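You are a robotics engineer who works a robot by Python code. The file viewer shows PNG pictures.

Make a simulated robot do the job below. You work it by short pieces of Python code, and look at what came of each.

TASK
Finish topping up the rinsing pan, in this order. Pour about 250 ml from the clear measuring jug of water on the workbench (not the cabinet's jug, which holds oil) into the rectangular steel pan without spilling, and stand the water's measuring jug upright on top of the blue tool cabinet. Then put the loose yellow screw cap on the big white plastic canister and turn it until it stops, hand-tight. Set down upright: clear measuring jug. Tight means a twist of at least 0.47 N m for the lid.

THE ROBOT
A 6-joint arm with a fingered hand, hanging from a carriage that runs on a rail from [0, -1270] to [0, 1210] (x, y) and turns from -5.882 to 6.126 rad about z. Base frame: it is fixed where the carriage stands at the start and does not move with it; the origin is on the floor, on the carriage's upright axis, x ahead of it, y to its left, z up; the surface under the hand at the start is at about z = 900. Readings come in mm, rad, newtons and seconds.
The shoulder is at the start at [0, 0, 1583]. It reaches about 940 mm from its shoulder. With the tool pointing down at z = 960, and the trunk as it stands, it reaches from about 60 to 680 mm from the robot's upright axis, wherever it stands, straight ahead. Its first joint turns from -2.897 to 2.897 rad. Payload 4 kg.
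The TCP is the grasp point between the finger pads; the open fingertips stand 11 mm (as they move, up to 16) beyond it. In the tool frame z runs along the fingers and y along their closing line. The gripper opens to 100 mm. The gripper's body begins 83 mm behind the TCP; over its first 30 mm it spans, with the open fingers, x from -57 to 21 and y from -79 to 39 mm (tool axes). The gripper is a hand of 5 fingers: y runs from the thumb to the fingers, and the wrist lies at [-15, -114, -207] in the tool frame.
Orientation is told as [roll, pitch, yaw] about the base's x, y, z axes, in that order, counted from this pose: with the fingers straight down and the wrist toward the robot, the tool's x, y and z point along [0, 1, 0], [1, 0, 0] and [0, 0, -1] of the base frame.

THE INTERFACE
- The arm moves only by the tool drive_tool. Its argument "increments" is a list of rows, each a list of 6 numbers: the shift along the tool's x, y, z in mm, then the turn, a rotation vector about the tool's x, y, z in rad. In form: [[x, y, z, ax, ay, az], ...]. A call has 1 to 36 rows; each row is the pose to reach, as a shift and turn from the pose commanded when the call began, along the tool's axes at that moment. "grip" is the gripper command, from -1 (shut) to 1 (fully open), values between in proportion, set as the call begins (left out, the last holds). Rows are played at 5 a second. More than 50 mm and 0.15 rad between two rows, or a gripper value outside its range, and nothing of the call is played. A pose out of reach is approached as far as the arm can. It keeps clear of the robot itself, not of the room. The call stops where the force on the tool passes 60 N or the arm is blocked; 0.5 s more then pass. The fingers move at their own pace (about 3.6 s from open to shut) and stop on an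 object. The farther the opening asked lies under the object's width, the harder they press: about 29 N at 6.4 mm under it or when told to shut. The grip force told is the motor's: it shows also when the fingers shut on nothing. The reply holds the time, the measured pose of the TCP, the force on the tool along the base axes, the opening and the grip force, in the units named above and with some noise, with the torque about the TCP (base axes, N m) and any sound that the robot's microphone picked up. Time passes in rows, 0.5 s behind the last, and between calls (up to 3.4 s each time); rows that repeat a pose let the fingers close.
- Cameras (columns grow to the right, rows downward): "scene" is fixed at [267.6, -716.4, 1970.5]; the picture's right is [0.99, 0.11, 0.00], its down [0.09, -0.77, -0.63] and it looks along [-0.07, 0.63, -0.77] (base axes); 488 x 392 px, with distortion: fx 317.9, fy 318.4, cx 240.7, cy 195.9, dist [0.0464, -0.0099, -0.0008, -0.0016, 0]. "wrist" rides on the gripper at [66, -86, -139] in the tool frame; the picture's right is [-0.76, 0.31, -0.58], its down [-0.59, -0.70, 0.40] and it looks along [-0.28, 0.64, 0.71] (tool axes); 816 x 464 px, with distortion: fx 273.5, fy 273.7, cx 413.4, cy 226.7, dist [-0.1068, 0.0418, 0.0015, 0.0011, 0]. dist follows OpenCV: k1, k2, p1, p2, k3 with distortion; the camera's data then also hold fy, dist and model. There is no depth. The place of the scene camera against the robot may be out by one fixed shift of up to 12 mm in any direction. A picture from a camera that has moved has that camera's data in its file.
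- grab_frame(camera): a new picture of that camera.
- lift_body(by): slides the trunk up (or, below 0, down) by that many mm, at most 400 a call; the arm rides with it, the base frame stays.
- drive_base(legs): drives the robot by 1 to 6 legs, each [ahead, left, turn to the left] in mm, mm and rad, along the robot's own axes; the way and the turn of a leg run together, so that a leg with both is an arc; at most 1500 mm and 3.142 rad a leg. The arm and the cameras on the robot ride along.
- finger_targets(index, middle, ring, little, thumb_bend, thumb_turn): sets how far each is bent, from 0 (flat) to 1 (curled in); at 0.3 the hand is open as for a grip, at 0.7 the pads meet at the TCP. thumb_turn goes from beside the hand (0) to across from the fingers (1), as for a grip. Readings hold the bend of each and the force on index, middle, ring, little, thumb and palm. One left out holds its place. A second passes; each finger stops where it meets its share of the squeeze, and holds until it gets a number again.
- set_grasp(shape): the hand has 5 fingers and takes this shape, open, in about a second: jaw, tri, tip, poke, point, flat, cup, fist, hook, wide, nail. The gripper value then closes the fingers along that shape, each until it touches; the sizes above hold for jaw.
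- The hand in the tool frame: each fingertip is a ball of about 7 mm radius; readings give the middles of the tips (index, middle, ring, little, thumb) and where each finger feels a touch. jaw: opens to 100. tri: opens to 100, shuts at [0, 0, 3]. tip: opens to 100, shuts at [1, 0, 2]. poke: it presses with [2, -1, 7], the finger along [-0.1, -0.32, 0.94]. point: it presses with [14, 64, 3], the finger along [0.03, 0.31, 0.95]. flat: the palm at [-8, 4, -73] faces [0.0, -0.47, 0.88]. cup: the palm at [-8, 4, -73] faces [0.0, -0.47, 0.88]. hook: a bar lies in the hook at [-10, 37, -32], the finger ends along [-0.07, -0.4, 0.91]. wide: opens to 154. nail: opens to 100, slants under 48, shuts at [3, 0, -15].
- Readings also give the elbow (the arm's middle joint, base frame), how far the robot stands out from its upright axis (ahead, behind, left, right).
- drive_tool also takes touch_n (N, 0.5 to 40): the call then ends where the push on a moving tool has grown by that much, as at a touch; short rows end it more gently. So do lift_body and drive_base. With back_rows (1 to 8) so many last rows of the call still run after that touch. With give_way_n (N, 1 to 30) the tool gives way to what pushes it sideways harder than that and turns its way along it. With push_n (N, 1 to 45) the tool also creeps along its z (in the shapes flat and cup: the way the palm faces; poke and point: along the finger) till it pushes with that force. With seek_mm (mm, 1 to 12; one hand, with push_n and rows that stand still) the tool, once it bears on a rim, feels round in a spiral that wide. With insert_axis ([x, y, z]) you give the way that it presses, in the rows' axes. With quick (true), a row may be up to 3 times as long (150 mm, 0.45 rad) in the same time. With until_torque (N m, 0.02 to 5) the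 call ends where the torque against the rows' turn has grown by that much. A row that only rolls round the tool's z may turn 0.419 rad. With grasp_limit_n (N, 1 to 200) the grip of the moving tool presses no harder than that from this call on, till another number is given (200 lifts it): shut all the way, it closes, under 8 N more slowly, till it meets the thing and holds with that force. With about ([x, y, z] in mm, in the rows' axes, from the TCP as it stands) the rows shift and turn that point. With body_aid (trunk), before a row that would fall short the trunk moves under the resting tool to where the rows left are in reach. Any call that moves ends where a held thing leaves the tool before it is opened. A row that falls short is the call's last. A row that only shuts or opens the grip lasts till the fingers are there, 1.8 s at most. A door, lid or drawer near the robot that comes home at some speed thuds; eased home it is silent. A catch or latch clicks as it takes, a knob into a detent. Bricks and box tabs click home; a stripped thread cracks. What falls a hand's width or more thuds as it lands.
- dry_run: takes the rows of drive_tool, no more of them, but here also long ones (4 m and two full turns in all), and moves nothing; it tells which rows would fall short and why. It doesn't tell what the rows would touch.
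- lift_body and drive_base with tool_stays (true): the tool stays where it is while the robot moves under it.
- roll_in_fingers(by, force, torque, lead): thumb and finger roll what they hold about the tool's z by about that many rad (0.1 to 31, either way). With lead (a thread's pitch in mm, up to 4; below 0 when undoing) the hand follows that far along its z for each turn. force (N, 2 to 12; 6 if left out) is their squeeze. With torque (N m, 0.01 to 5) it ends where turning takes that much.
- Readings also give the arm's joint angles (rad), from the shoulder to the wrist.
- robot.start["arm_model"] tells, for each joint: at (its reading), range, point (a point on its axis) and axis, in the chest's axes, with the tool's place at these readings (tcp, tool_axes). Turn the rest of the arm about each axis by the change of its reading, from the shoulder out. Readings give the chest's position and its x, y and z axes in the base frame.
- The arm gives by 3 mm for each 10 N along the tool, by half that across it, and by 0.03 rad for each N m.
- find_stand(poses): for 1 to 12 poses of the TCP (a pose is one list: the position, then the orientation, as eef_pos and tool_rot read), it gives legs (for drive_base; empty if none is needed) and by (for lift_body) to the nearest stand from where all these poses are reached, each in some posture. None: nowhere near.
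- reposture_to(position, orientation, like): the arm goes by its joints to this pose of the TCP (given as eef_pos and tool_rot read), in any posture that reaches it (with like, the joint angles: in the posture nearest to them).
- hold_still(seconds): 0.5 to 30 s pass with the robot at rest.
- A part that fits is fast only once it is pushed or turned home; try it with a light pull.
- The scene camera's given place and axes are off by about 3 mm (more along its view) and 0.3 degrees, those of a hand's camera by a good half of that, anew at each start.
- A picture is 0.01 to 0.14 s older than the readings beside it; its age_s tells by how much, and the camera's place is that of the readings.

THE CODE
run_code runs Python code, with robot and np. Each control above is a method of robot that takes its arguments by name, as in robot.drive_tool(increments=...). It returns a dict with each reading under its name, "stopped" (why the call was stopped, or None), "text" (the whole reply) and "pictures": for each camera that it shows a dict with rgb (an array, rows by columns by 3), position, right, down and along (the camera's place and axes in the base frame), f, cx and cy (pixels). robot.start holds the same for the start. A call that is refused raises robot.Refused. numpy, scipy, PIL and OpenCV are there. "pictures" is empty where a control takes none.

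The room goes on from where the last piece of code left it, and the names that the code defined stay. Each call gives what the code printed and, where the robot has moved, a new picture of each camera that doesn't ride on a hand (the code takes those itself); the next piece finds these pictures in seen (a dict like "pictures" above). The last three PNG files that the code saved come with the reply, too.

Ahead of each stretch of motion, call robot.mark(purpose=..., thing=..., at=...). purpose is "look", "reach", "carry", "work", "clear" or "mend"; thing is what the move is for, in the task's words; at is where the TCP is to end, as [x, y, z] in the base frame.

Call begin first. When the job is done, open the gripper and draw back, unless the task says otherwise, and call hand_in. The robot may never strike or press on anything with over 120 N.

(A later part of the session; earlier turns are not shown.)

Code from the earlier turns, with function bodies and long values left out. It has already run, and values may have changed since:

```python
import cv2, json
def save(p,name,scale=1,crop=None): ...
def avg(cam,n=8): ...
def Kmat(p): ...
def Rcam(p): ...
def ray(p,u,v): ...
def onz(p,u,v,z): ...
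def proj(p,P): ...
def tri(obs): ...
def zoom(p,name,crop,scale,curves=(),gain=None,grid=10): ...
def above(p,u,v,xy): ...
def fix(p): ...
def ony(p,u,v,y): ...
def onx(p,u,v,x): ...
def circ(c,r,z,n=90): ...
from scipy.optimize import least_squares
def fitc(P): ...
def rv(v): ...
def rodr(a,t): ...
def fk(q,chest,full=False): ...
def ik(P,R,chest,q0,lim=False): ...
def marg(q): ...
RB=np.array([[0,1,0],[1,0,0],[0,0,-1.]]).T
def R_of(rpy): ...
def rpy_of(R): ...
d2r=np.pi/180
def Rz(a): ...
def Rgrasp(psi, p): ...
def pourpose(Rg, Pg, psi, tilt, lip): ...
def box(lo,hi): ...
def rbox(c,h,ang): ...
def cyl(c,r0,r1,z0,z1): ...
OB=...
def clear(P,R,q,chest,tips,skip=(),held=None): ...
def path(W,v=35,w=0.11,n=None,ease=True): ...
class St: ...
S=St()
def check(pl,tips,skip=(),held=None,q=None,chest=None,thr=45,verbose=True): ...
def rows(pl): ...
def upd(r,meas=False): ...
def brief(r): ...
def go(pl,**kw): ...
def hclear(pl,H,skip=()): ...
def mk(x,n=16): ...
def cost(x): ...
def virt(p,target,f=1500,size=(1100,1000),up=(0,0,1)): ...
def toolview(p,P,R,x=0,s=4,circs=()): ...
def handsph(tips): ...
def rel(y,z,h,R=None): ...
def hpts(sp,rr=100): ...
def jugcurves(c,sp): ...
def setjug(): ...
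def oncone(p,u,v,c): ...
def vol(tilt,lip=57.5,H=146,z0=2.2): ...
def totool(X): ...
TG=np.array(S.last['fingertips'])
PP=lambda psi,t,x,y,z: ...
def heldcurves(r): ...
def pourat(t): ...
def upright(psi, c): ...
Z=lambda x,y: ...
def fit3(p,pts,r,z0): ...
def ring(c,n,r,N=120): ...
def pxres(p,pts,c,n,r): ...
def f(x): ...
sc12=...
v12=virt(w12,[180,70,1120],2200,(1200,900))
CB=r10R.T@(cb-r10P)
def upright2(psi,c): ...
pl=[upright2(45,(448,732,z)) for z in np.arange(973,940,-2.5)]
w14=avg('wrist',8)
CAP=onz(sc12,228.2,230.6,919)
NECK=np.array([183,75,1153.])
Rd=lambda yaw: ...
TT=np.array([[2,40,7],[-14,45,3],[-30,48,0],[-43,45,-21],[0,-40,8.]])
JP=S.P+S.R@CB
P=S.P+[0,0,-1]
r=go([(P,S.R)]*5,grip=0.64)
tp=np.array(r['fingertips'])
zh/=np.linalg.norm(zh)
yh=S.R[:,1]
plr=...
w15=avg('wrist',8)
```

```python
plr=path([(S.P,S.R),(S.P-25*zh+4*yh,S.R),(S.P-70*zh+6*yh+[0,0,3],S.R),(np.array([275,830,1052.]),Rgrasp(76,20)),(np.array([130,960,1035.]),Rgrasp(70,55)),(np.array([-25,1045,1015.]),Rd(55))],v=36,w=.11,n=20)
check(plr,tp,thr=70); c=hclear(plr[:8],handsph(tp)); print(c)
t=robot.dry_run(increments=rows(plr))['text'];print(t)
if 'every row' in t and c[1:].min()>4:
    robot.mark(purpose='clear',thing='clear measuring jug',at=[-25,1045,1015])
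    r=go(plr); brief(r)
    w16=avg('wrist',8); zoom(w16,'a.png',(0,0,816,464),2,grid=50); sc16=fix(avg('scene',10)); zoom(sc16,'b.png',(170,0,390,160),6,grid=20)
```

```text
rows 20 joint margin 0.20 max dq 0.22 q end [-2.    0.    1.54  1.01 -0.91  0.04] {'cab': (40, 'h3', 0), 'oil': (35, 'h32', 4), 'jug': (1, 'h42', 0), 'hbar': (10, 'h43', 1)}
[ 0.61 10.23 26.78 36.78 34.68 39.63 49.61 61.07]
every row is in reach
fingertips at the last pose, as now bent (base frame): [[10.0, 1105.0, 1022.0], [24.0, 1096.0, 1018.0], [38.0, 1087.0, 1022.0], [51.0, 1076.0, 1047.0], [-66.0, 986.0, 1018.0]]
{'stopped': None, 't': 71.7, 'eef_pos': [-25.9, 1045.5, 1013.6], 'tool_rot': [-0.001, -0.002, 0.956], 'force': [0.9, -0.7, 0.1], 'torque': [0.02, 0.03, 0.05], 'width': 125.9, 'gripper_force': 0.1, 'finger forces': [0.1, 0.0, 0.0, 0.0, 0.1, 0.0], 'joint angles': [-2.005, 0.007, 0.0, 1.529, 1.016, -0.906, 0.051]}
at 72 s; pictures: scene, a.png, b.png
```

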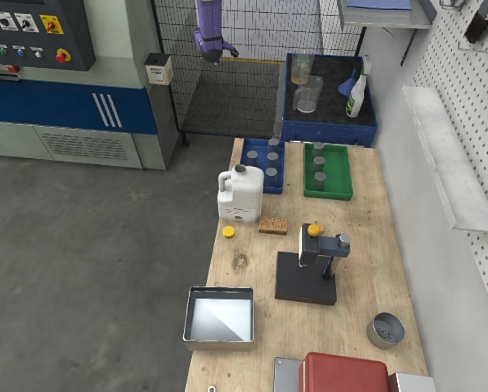

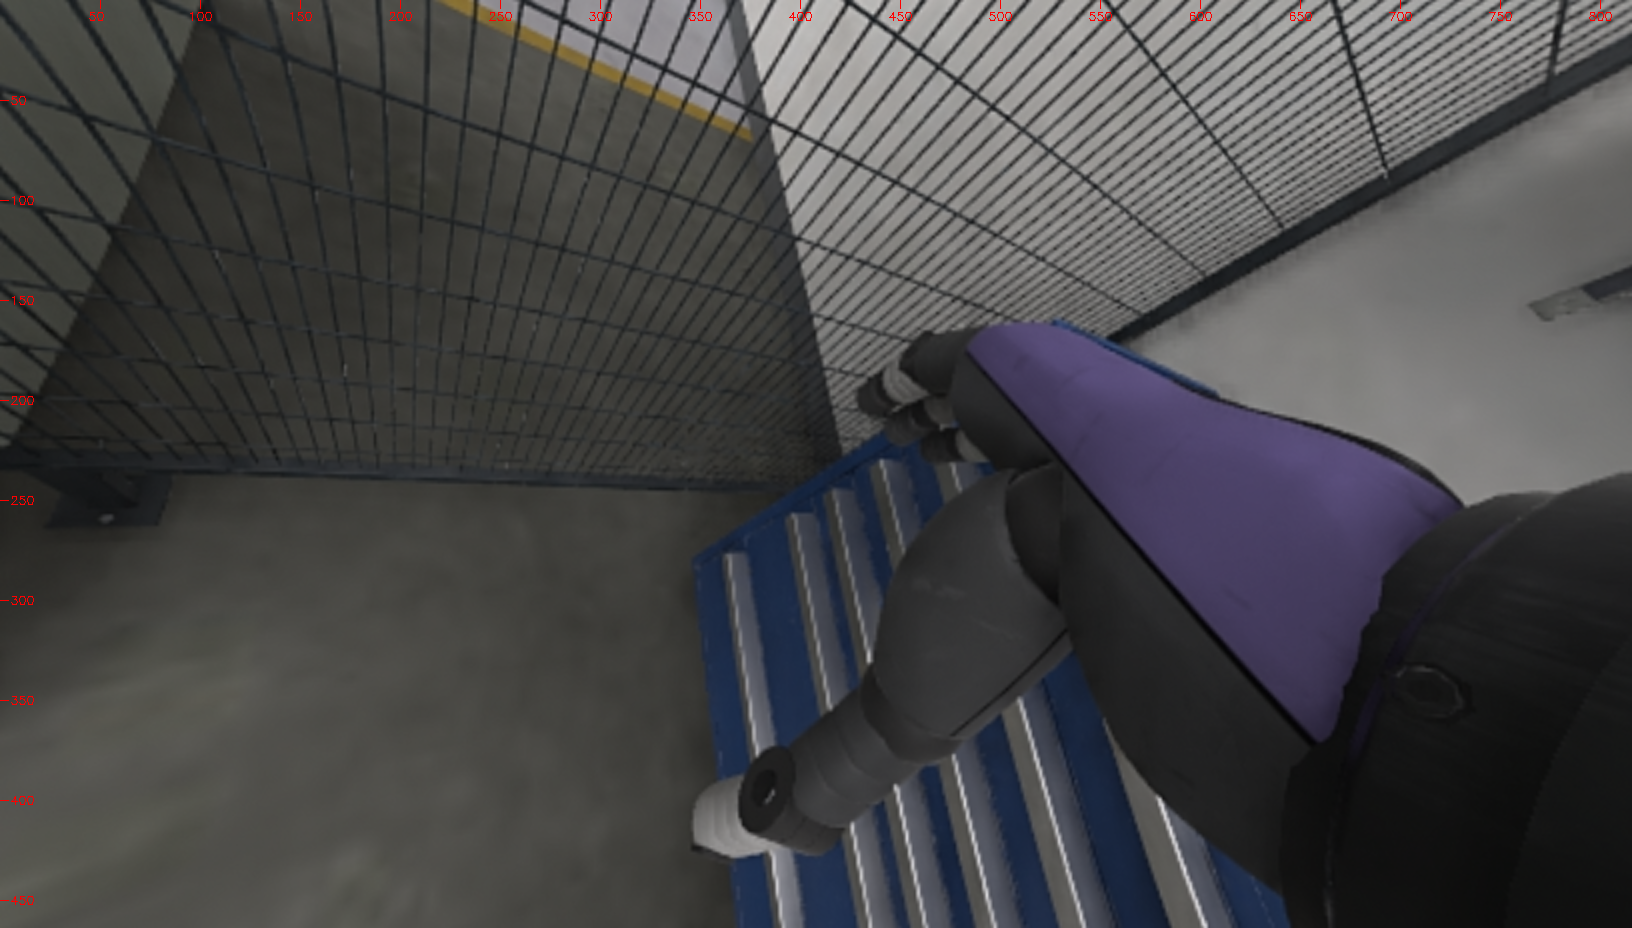

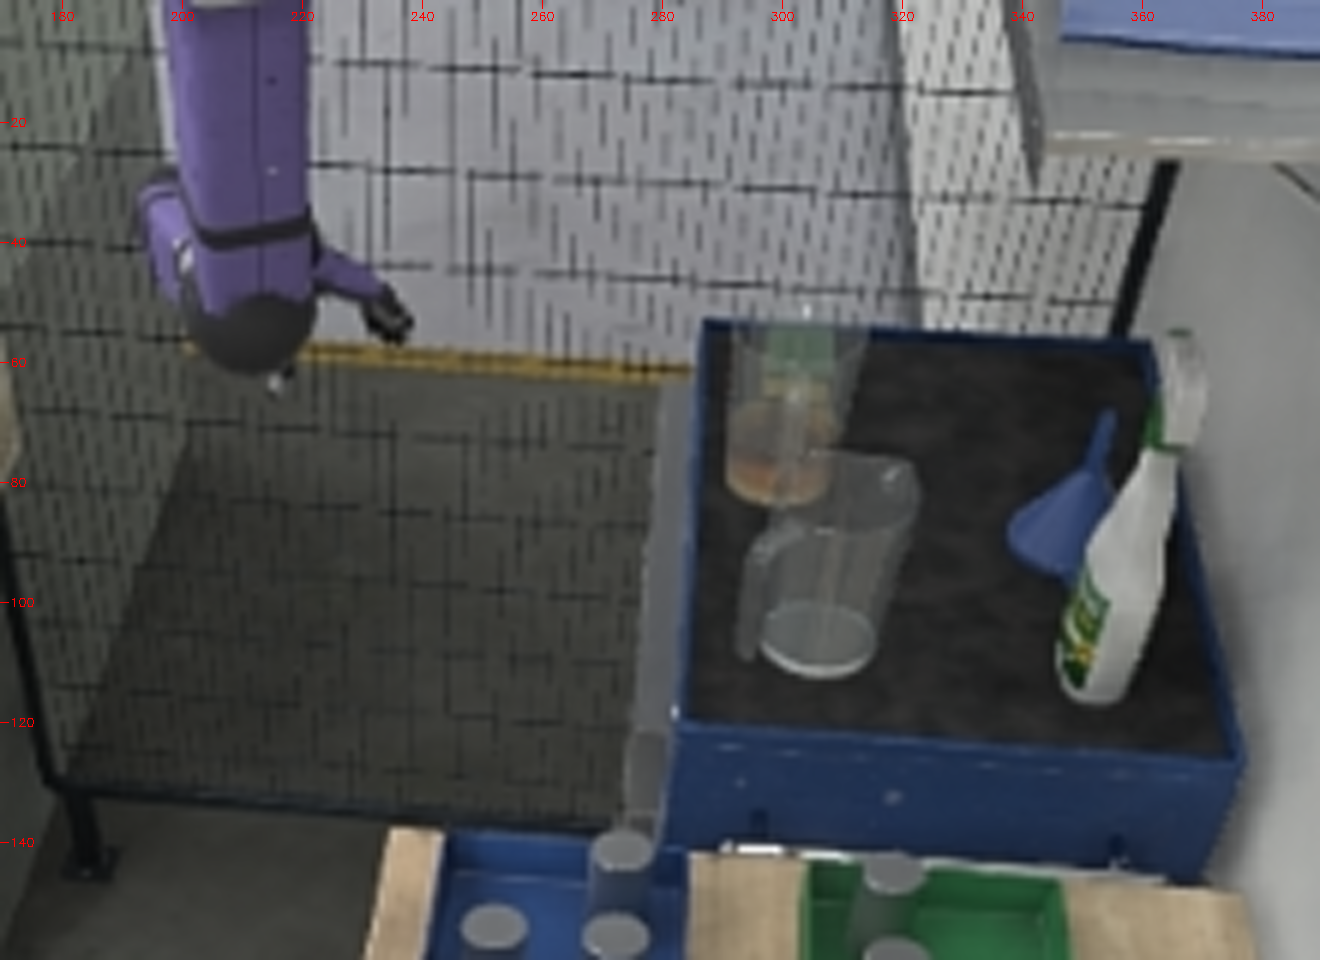

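```python
best={}
for dy in range(0,-1160,-20):
    d=np.array([0,dy,0.])
    for k,v in clear(S.P+d,S.R,S.q,S.chest+d,tp).items():
        if k not in best or v[0]<best[k][0]: best[k]=(round(v[0]),v[1],dy)
print({k:v for k,v in best.items() if v[0]<120})
if min(v[0] for v in best.values())>20:
    robot.mark(purpose='reach',thing='yellow screw cap',at=[147,-47,920])
    r=robot.drive_base(legs=[[0,-1142,0]]); upd(r,meas=True); print(r['text'])
    w17=avg('wrist',10); zoom(w17,'a.png',(0,0,816,464),2,grid=50); sc17=fix(avg('scene',10))
```

```text
{'can': (37, 'h38', -960), 'trays': (72, 'h38', -900), 'cantop': (105, 'h35', -980)}
t: 77.4
eef_pos: [-27.0, -96.2, 1013.7]
tool_rot: [-0.001, 0.0, 0.958]
force: [-0.3, -0.5, 0.8]
torque: [0.01, -0.01, 0.02]
width: 125.9
gripper_force: 0.1
shape: wide
bend: [0.22, 0.23, 0.21, 0.14, 0.0, 1.0]
finger forces: [0.1, 0.0, 0.1, 0.0, 0.0, 0.1]
fingertips: [[6.4, 68.6, -7.6], [-11.3, 70.0, -4.1], [-27.2, 70.4, -7.5], [-44.0, 66.0, -30.1], [0.3, -72.2, -4.2]]
joint angles: [-2.004, 0.007, 0.0, 1.529, 1.014, -0.906, 0.051]
elbow: [-17.3, -489.1, 1268.0]
trunk travel left (down, up): [-592.0, 8.0]
robot x, y, heading: [0.3, -525.0, 0.007]
stands out: [313.0, 174.0, 499.0, 94.0]
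chest position: [-0.2, -523.7, 1640.2]
chest axes: [[1.0, 0.0073, -0.0002], [-0.0073, 1.0, -0.0001], [0.0002, 0.0001, 1.0]]
at 77 s; pictures: scene, a.png
```

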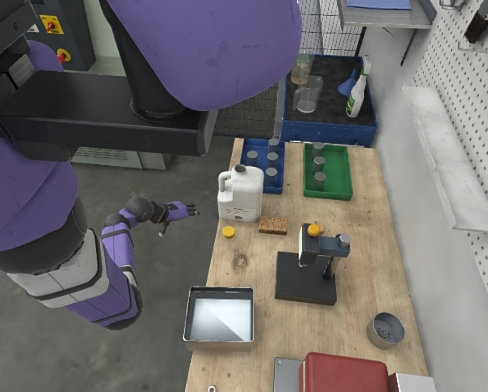

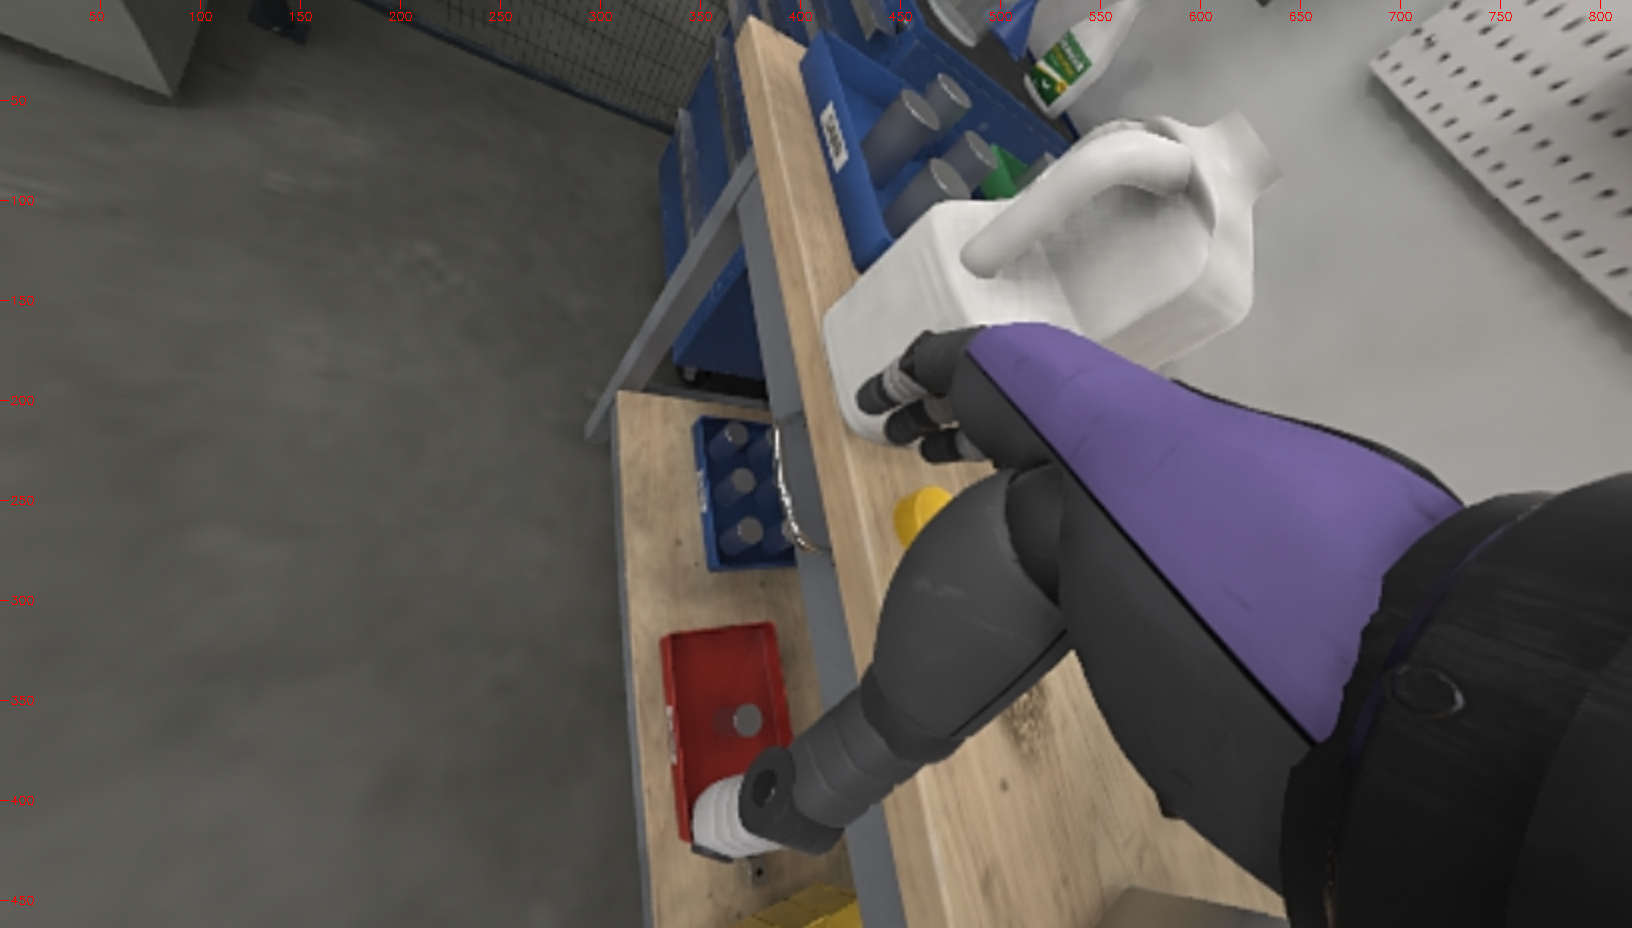

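```python
r=robot.set_grasp(shape='tip'); upd(r); print(r['text'])
w17=avg('wrist',16)
v17=virt(w17,[183,75,1140],3000,(1200,800)); zoom(v17,'a.png',(0,0,1200,800),1,grid=50,gain=2.5)
zoom(w17,'b.png',(400,200,520,310),9,curves=[circ(CAP,23.5,919,40),circ(CAP,23.5,900,40)])
```

```text
t: 78.3
eef_pos: [-26.6, -96.1, 1013.8]
tool_rot: [-0.001, 0.0, 0.958]
force: [-0.4, -0.1, 0.4]
torque: [0.0, 0.03, -0.02]
width: 99.4
gripper_force: 0.1
shape: tip
bend: [0.3, 0.87, 0.89, 0.9, 0.21, 0.98]
finger forces: [0.0, 0.0, 0.0, 0.0, 0.0, 0.1]
fingertips: [[1.1, 55.2, 0.5], [-8.4, -8.5, -26.4], [-24.1, -13.4, -33.0], [-34.7, -13.0, -40.0], [2.5, -58.6, 3.4]]
joint angles: [-2.004, 0.007, 0.0, 1.529, 1.014, -0.906, 0.049]
elbow: [-17.3, -489.1, 1268.0]
trunk travel left (down, up): [-592.0, 8.0]
robot x, y, heading: [0.4, -524.9, 0.007]
stands out: [313.0, 174.0, 485.0, 94.0]
chest position: [-0.0, -523.6, 1640.2]
chest axes: [[1.0, 0.0072, 0.0], [-0.0072, 1.0, 0.0], [0.0, 0.0, 1.0]]
at 78 s; pictures: scene, a.png, b.png
```

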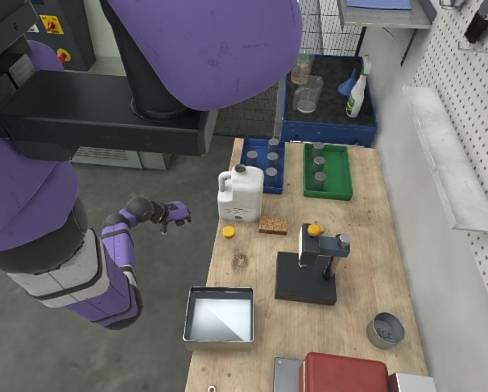

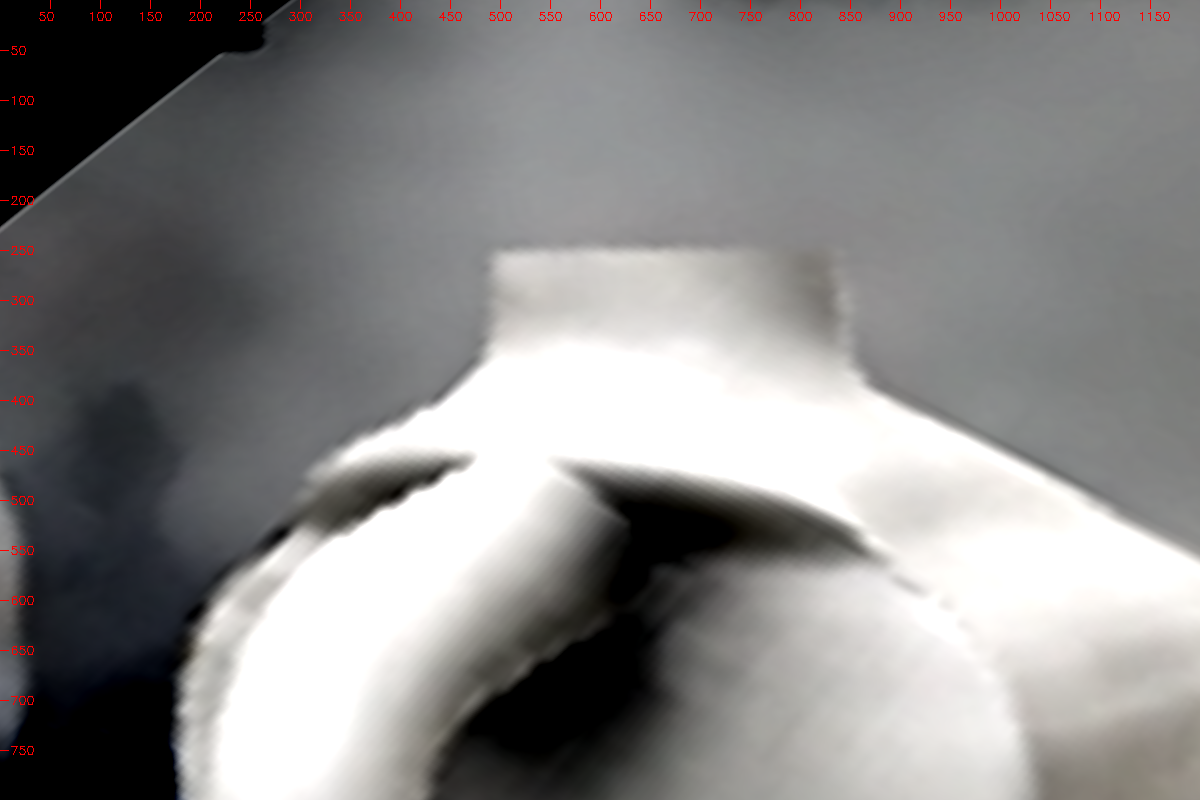

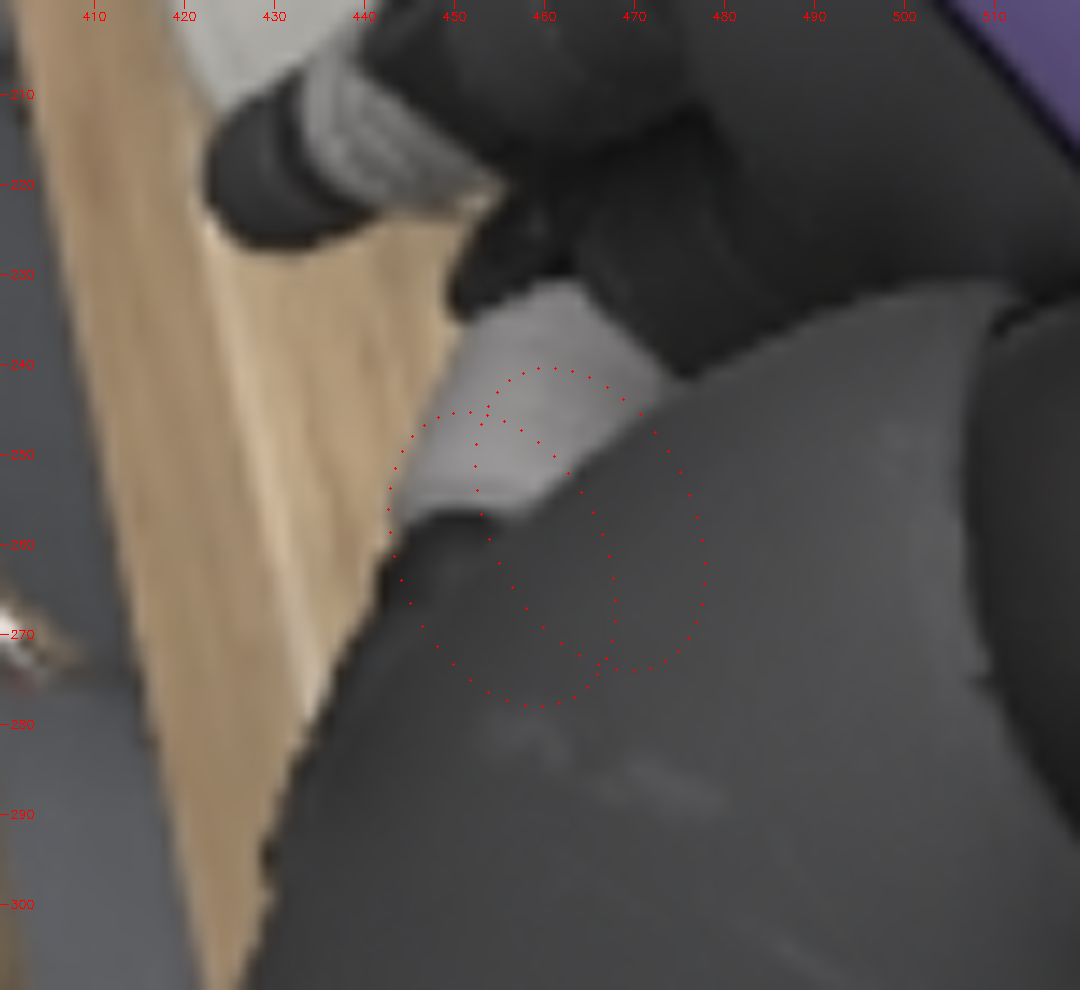

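```python
print(tri([(v17,669,249),(v12,602,243)]),tri([(v17,669,249),(sc17,239.7,167.8)]))
CAP=np.array([150,-50,919.])
TT=np.array([[1,45,6],[-8,-8,-26],[-24,-13,-33],[-35,-13,-40],[2,-46,7.]])
pl=path([(S.P,S.R),(np.array([95,-68,992.]),Rd(38)),(np.r_[CAP[:2],955],Rd(30))],v=28)
check(pl,np.array(r['fingertips'])); check([(np.r_[CAP[:2],920],Rd(30))],TT)
r=go(pl,grip=0.5); print(r['text'])
w18=avg('wrist',12); sc18=fix(avg('scene',8))
zoom(w18,'a.png',(0,0,816,464),2,grid=50); zoom(w18,'b.png',(310,200,470,370),6,curves=[circ(CAP,23.5,919,40),circ(CAP,23.5,900,40)]); zoom(sc18,'c.png',(160,150,290,270),8)
```

```text
(array([ 183.03,   64.77, 1157.42]), [np.float64(1.2243056781047346), np.float64(1.2243056781046833)]) (array([ 180.47,   64.05, 1159.13]), [np.float64(0.7940244627425287), np.float64(0.7940244627424363)])
rows 9 joint margin 0.46 max dq 0.12 q end [-1.56  0.24  1.03  0.78 -0.74  0.35] {'bench': (44, 'h43', 8), 'can': (25, 'h19', 8)}
rows 1 joint margin 0.78 max dq 0.69 q end [-1.55  0.29  0.84  0.69 -0.62  0.47] {'bench': (5, 'h43', 0), 'can': (28, 'h18', 0)}
t: 80.6
eef_pos: [149.0, -50.0, 955.4]
tool_rot: [0.002, -0.002, 0.522]
force: [0.0, 0.0, -0.1]
torque: [0.06, -0.02, 0.02]
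width: 75.2
gripper_force: 0.0
shape: tip
bend: [0.4, 0.91, 0.94, 0.96, 0.4, 1.0]
finger forces: [0.0, 0.2, 0.1, 0.0, 0.1, 0.0]
fingertips: [[0.1, 44.9, 3.2], [-9.1, -10.4, -32.9], [-23.5, -16.4, -41.2], [-33.2, -16.3, -48.3], [-0.8, -45.3, 2.3]]
joint angles: [-1.557, 0.236, 0.0, 1.037, 0.778, -0.738, 0.351]
elbow: [-2.2, -400.1, 1284.8]
joints allow a turn about the tool's z of: [0.524, -1.92]
trunk travel left (down, up): [-592.0, 8.0]
robot x, y, heading: [0.4, -524.9, 0.007]
stands out: [313.0, 94.0, 512.0, 94.0]
chest position: [-0.0, -523.6, 1640.2]
chest axes: [[1.0, 0.0073, 0.0], [-0.0073, 1.0, 0.0], [0.0, 0.0, 1.0]]
at 81 s; pictures: scene, a.png, b.png, c.png
```

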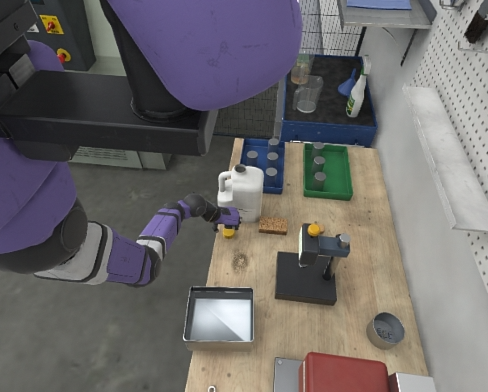

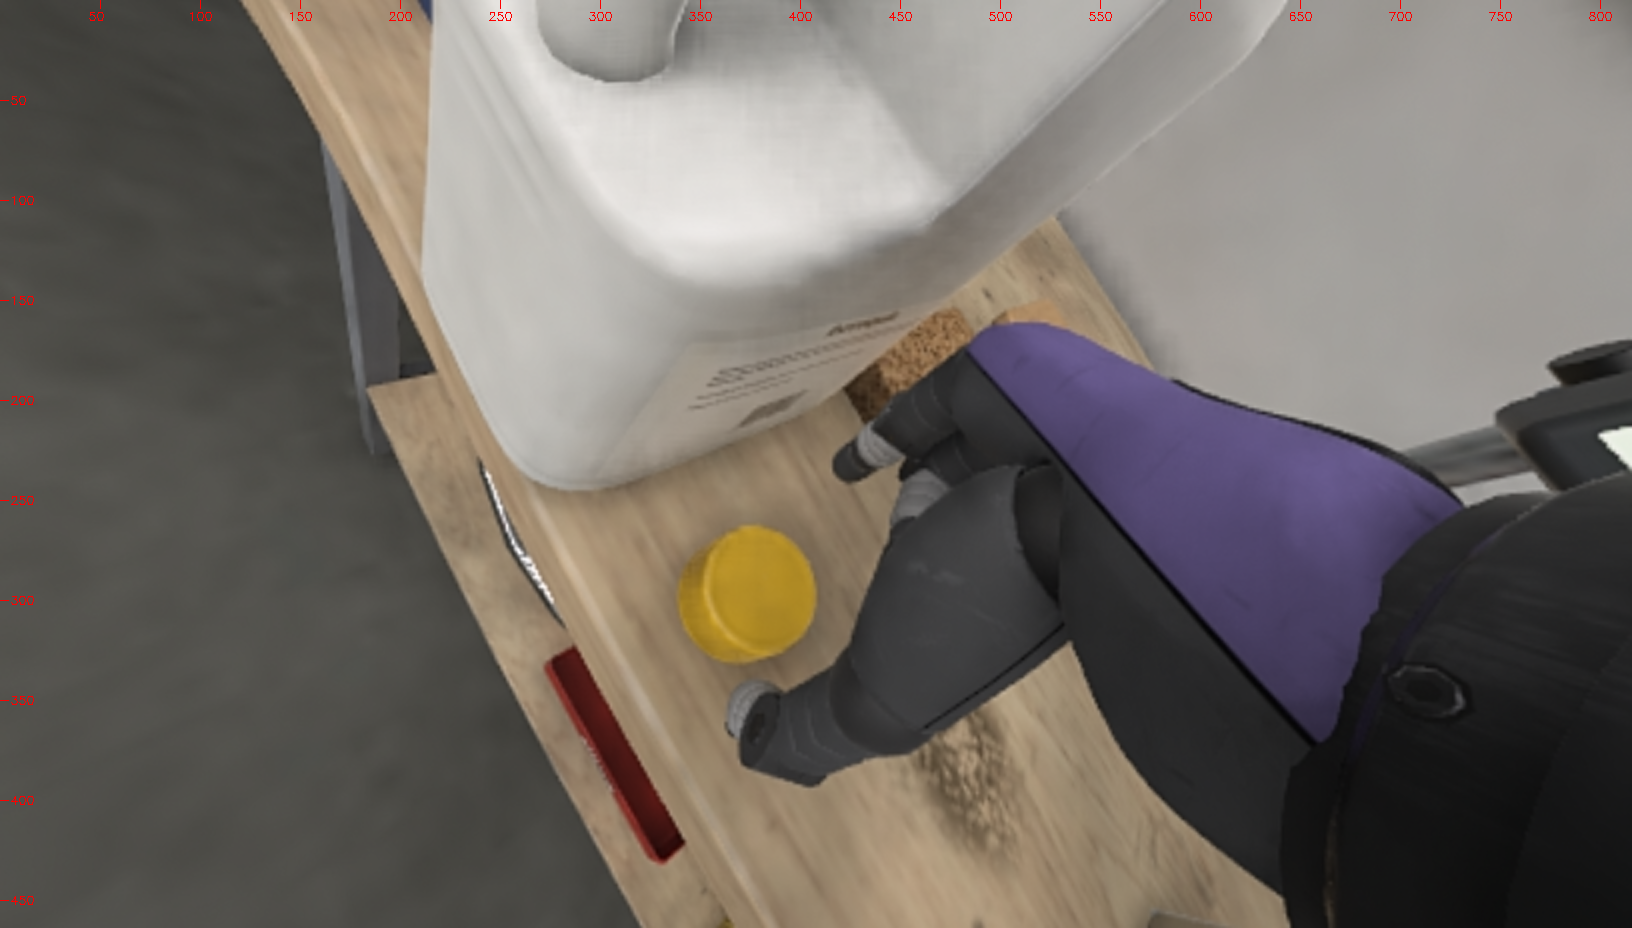

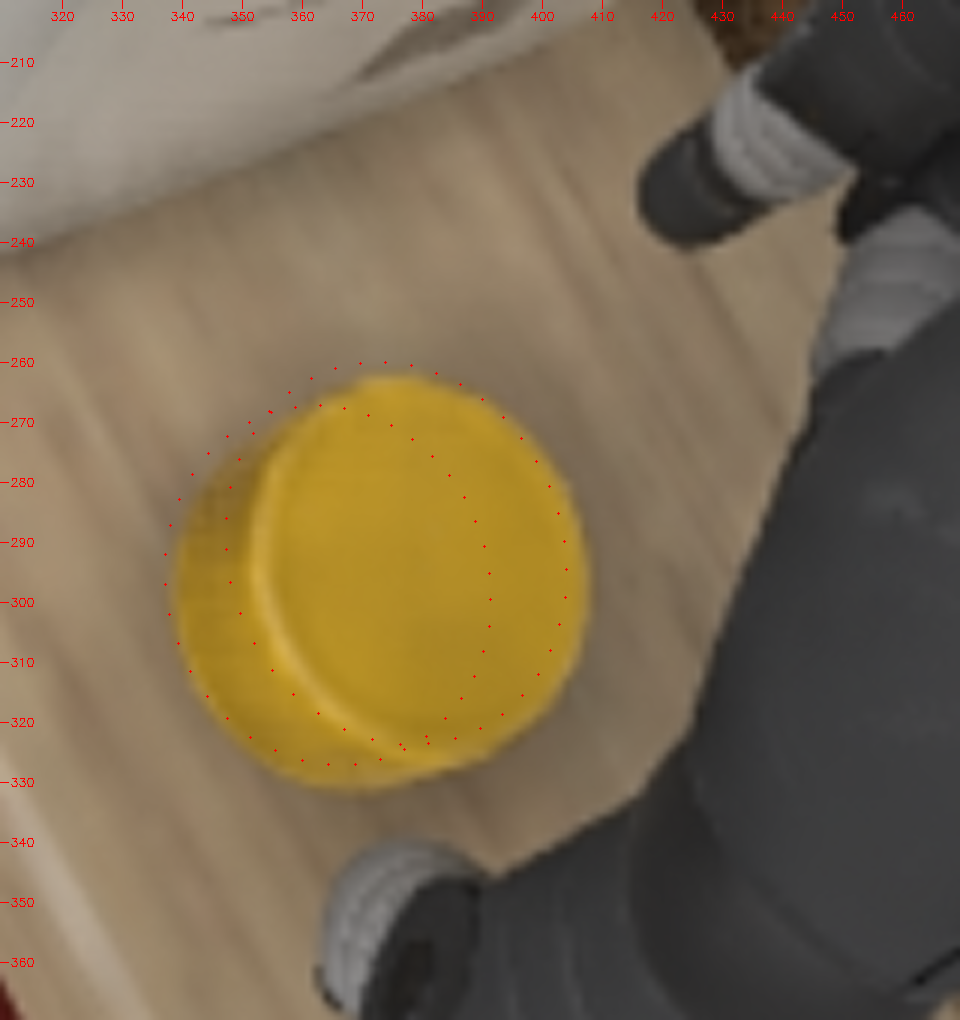

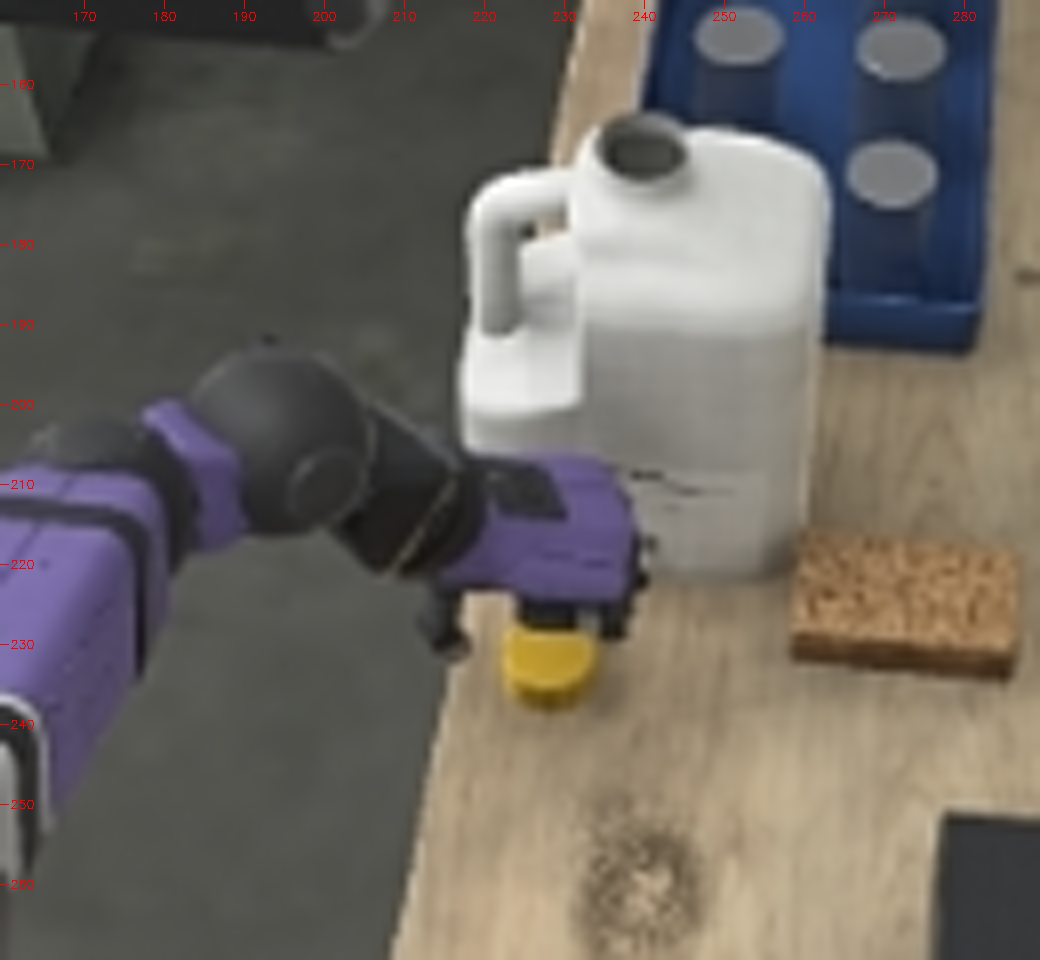

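```python
def capcontour(p,box_=(300,200,480,400),s=4):
    x0,y0,x1,y1=box_; im=cv2.resize(p['f32'][y0:y1,x0:x1].astype(np.float32),None,fx=s,fy=s,interpolation=cv2.INTER_CUBIC)
    sat=(im[...,0]-im[...,2])/(im[...,0]+1); m=((sat>.56)&(im[...,0]>45)).astype(np.uint8)
    c=max(cv2.findContours(m,cv2.RETR_EXTERNAL,cv2.CHAIN_APPROX_NONE)[0],key=len)[:,0]
    return (c+.5)/s-.5+[x0,y0]
def capmodel(c,n,r,h):
    n=np.array(n,float);n/=np.linalg.norm(n);c=np.array(c)
    return np.r_[ring(c,n,r,90),ring(c+n*(h-1.5),n,r,90),ring(c+n*h,n,r-1.5,90)]
def silres(p,pts,X):
    hull=cv2.convexHull(proj(p,X).astype(np.float32)); return np.array([cv2.pointPolygonTest(hull,(float(u),float(v)),True) for u,v in pts])
def lsq(f,x0,h):
    def J(x): return np.array([(f(x+np.eye(len(x))[i]*h[i])-f(x-np.eye(len(x))[i]*h[i]))/(2*h[i]) for i in range(len(x))]).T
    return least_squares(f,np.array(x0,float),jac=J,x_scale=h,loss='soft_l1',f_scale=.4)
pts=capcontour(w18)[::6]
s=lsq(lambda x:silres(w18,pts,capmodel([x[0],x[1],900],[0,0,1],x[2],x[3])),[149,-53,23.5,21],[.2]*4); print(s.x,np.std(s.fun))
CAPF=s.x
tpw=np.array(r['fingertips'])@R_of(r['tool_rot']).T+r['eef_pos']; print(proj(w18,tpw[[0,4]]))
print((w18['position']-r['eef_pos'])@R_of(r['tool_rot']), S.P)
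```

```text
[149.34 -52.95  23.21  23.6 ] 0.2842847574122964
[[421.   229.51]
 [374.88 347.97]]
[  63.22  -85.68 -139.65] [150. -50. 955.]
at 81 s; pictures: none, as the robot has not moved
```

```python
Pc=np.array([148.8,-52.2,917.5])
pl=path([(S.P,S.R),(Pc,Rd(30))],v=14)
r=go(pl,grip=0.25); print(r['text'])
w19=avg('wrist',8); zoom(w19,'a.png',(330,200,500,380),5)
if r['stopped'] is None and max(r['finger forces'])<1:
    r=go([(Pc,Rd(30))]*5,grip=-1,grasp_limit_n=18); print(r['text']); r20=r
    w20=avg('wrist',8); zoom(w20,'b.png',(330,200,500,380),5)
```

```text
t: 81.9
eef_pos: [148.5, -52.9, 917.9]
tool_rot: [0.002, -0.002, 0.522]
force: [0.6, -0.4, -0.5]
torque: [-0.02, 0.02, -0.02]
width: 61.7
gripper_force: 0.0
shape: tip
bend: [0.45, 0.91, 0.94, 0.96, 0.44, 1.0]
finger forces: [0.0, 0.0, 0.0, 0.0, 0.0, 0.1]
fingertips: [[0.8, 37.8, 4.2], [-8.2, -11.9, -33.0], [-23.5, -16.4, -41.2], [-33.2, -16.3, -48.3], [-0.2, -37.7, 3.4]]
joint angles: [-1.543, 0.283, 0.0, 0.838, 0.688, -0.621, 0.478]
elbow: [2.9, -387.6, 1293.6]
joints allow a turn about the tool's z of: [0.349, -1.571]
trunk travel left (down, up): [-592.0, 8.0]
robot x, y, heading: [0.4, -524.9, 0.007]
stands out: [313.0, 94.0, 510.0, 94.0]
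chest position: [-0.0, -523.6, 1640.2]
chest axes: [[1.0, 0.0072, 0.0], [-0.0072, 1.0, 0.0], [0.0, 0.0, 1.0]]
t: 84.3
eef_pos: [148.3, -53.3, 917.9]
tool_rot: [0.002, -0.002, 0.522]
force: [-0.9, -0.7, 0.6]
mean force: [0.1, 0.11, 0.27]
torque: [0.02, -0.04, -0.04]
width: 36.8
gripper_force: 17.4
shape: tip
bend: [0.55, 1.0, 1.0, 1.0, 0.55, 1.0]
finger forces: [17.6, 0.0, 0.1, 0.1, 17.7, 0.1]
fingertips: [[-0.6, 23.8, 3.9], [-8.7, -16.3, -47.3], [-22.7, -20.1, -53.7], [-32.2, -16.8, -61.2], [0.4, -30.9, 2.8]]
touch: [[1.3, 19.4, 3.2], -, -, -, [-1.0, -27.1, 4.0]]
joint angles: [-1.543, 0.283, 0.0, 0.84, 0.688, -0.623, 0.476]
elbow: [5.7, -385.2, 1293.2]
joints allow a turn about the tool's z of: [0.349, -1.571]
trunk travel left (down, up): [-592.0, 8.0]
robot x, y, heading: [0.4, -524.9, 0.007]
stands out: [313.0, 94.0, 509.0, 94.0]
chest position: [-0.0, -523.6, 1640.2]
chest axes: [[1.0, 0.0072, 0.0], [-0.0072, 1.0, 0.0], [0.0, 0.0, 1.0]]
at 84 s; pictures: scene, a.png, b.png
```

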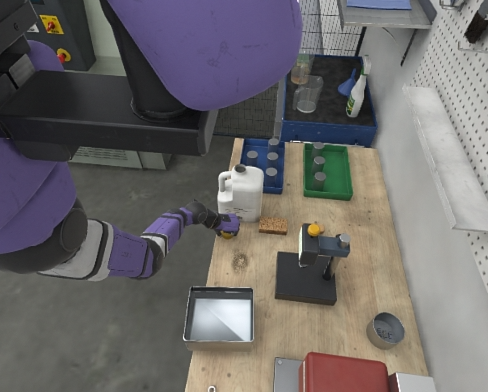

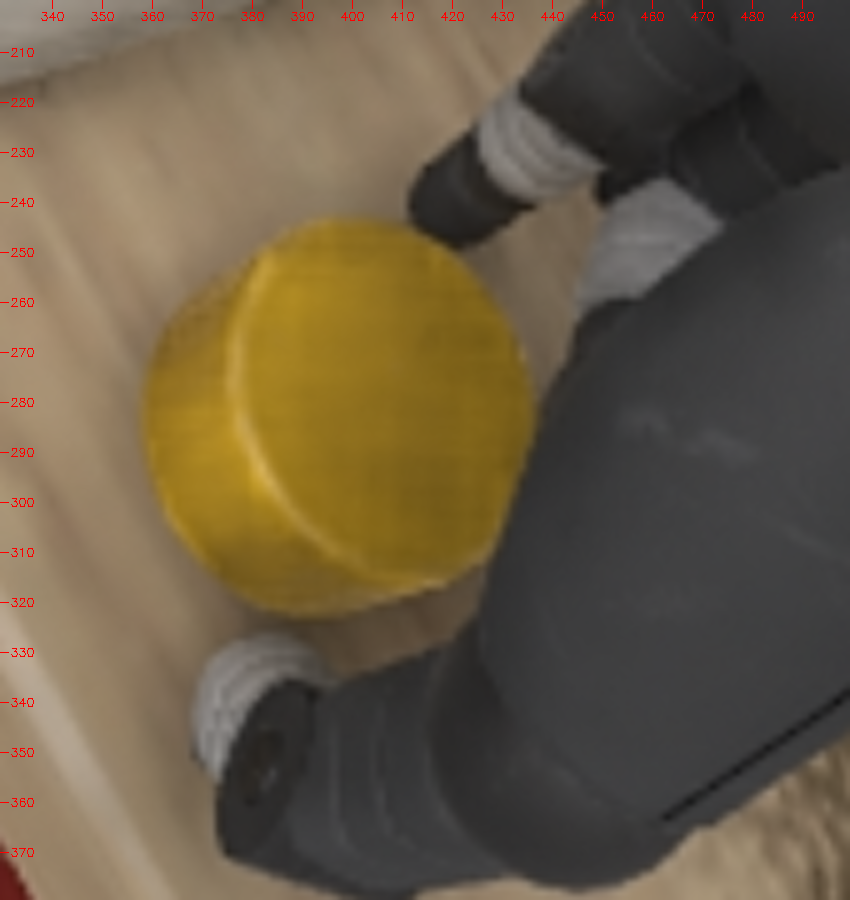

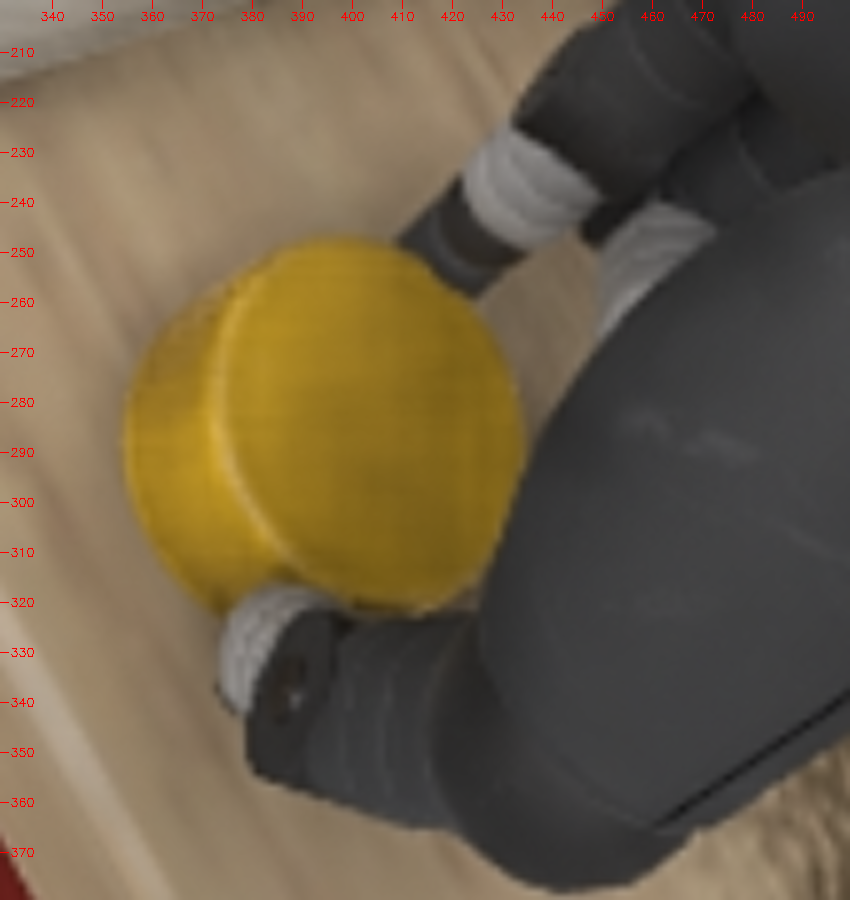

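```python
NECK=np.array([182,64.5,1158.]); CT=np.array([0,-3.8,18.])
OB['can']=rbox([183,66,1015],[87,58,115],1); OB['cantop']=cyl(NECK,45,22,1130,1158)
TT=np.array(r20['fingertips']); HC=np.c_[ring(CT,[0,0,1],23,16),np.ones(16)]
def capat(c,yaw): return np.array(c,float)-Rd(yaw)@CT,Rd(yaw)
pl=path([(S.P,S.R),capat((147,-60,980),42),capat((154,-52,1115),68),capat((168,0,1178),88),capat(NECK+[0,0,24],100)],v=32,w=.11)
check(pl,TT,held=HC,skip=('bench',))
t=robot.dry_run(increments=rows(pl))['text'];print(t)
robot.mark(purpose='carry',thing='yellow screw cap onto the white canister',at=[float(x) for x in capat(NECK,100)[0]])
r=go(pl); print(r['text']); r21=r
w21=avg('wrist',16); sc21=fix(avg('scene',10))
zoom(w21,'a.png',(0,0,816,464),2,grid=50); zoom(w21,'b.png',(300,220,460,380),6,curves=[circ(NECK,22,1158,40)]); zoom(sc21,'c.png',(190,120,290,220),9)
```

```text
rows 14 joint margin 0.22 max dq 0.66 q end [-1.01  0.61  1.27 -1.14 -1.11  0.47] {'can': (21, 'h18', 6), 'cantop': (22, 'held', 11)}
every row is in reach
fingertips at the last pose, as now bent (base frame): [[178.0, 91.0, 1197.0], [192.0, 53.0, 1248.0], [208.0, 52.0, 1254.0], [216.0, 57.0, 1262.0], [187.0, 37.0, 1198.0]]
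t: 88.0
eef_pos: [181.1, 67.7, 1200.9]
tool_rot: [-0.001, -0.004, 1.744]
force: [-0.1, 0.1, 0.0]
torque: [0.03, -0.01, 0.01]
width: 37.0
gripper_force: 17.8
shape: tip
bend: [0.55, 1.0, 1.0, 1.0, 0.55, 1.0]
finger forces: [17.5, 0.1, 0.0, 0.0, 17.6, 0.0]
fingertips: [[-0.6, 23.8, 3.9], [-8.4, -16.3, -48.9], [-23.0, -18.6, -55.6], [-31.4, -17.2, -63.7], [0.4, -30.9, 2.8]]
touch: [[0.2, 19.9, 2.6], -, -, -, [0.4, -27.1, 3.0]]
joint angles: [-1.007, 0.607, 0.0, 1.274, -1.141, -1.112, 0.478]
elbow: [128.0, -316.8, 1356.1]
joints allow a turn about the tool's z of: [0.349, -0.698]
trunk travel left (down, up): [-592.0, 8.0]
robot x, y, heading: [0.4, -524.9, 0.007]
stands out: [321.0, 98.0, 635.0, 99.0]
chest position: [-0.0, -523.7, 1640.2]
chest axes: [[1.0, 0.0072, 0.0001], [-0.0072, 1.0, -0.0001], [-0.0001, 0.0001, 1.0]]
at 88 s; pictures: scene, a.png, b.png, c.png
```

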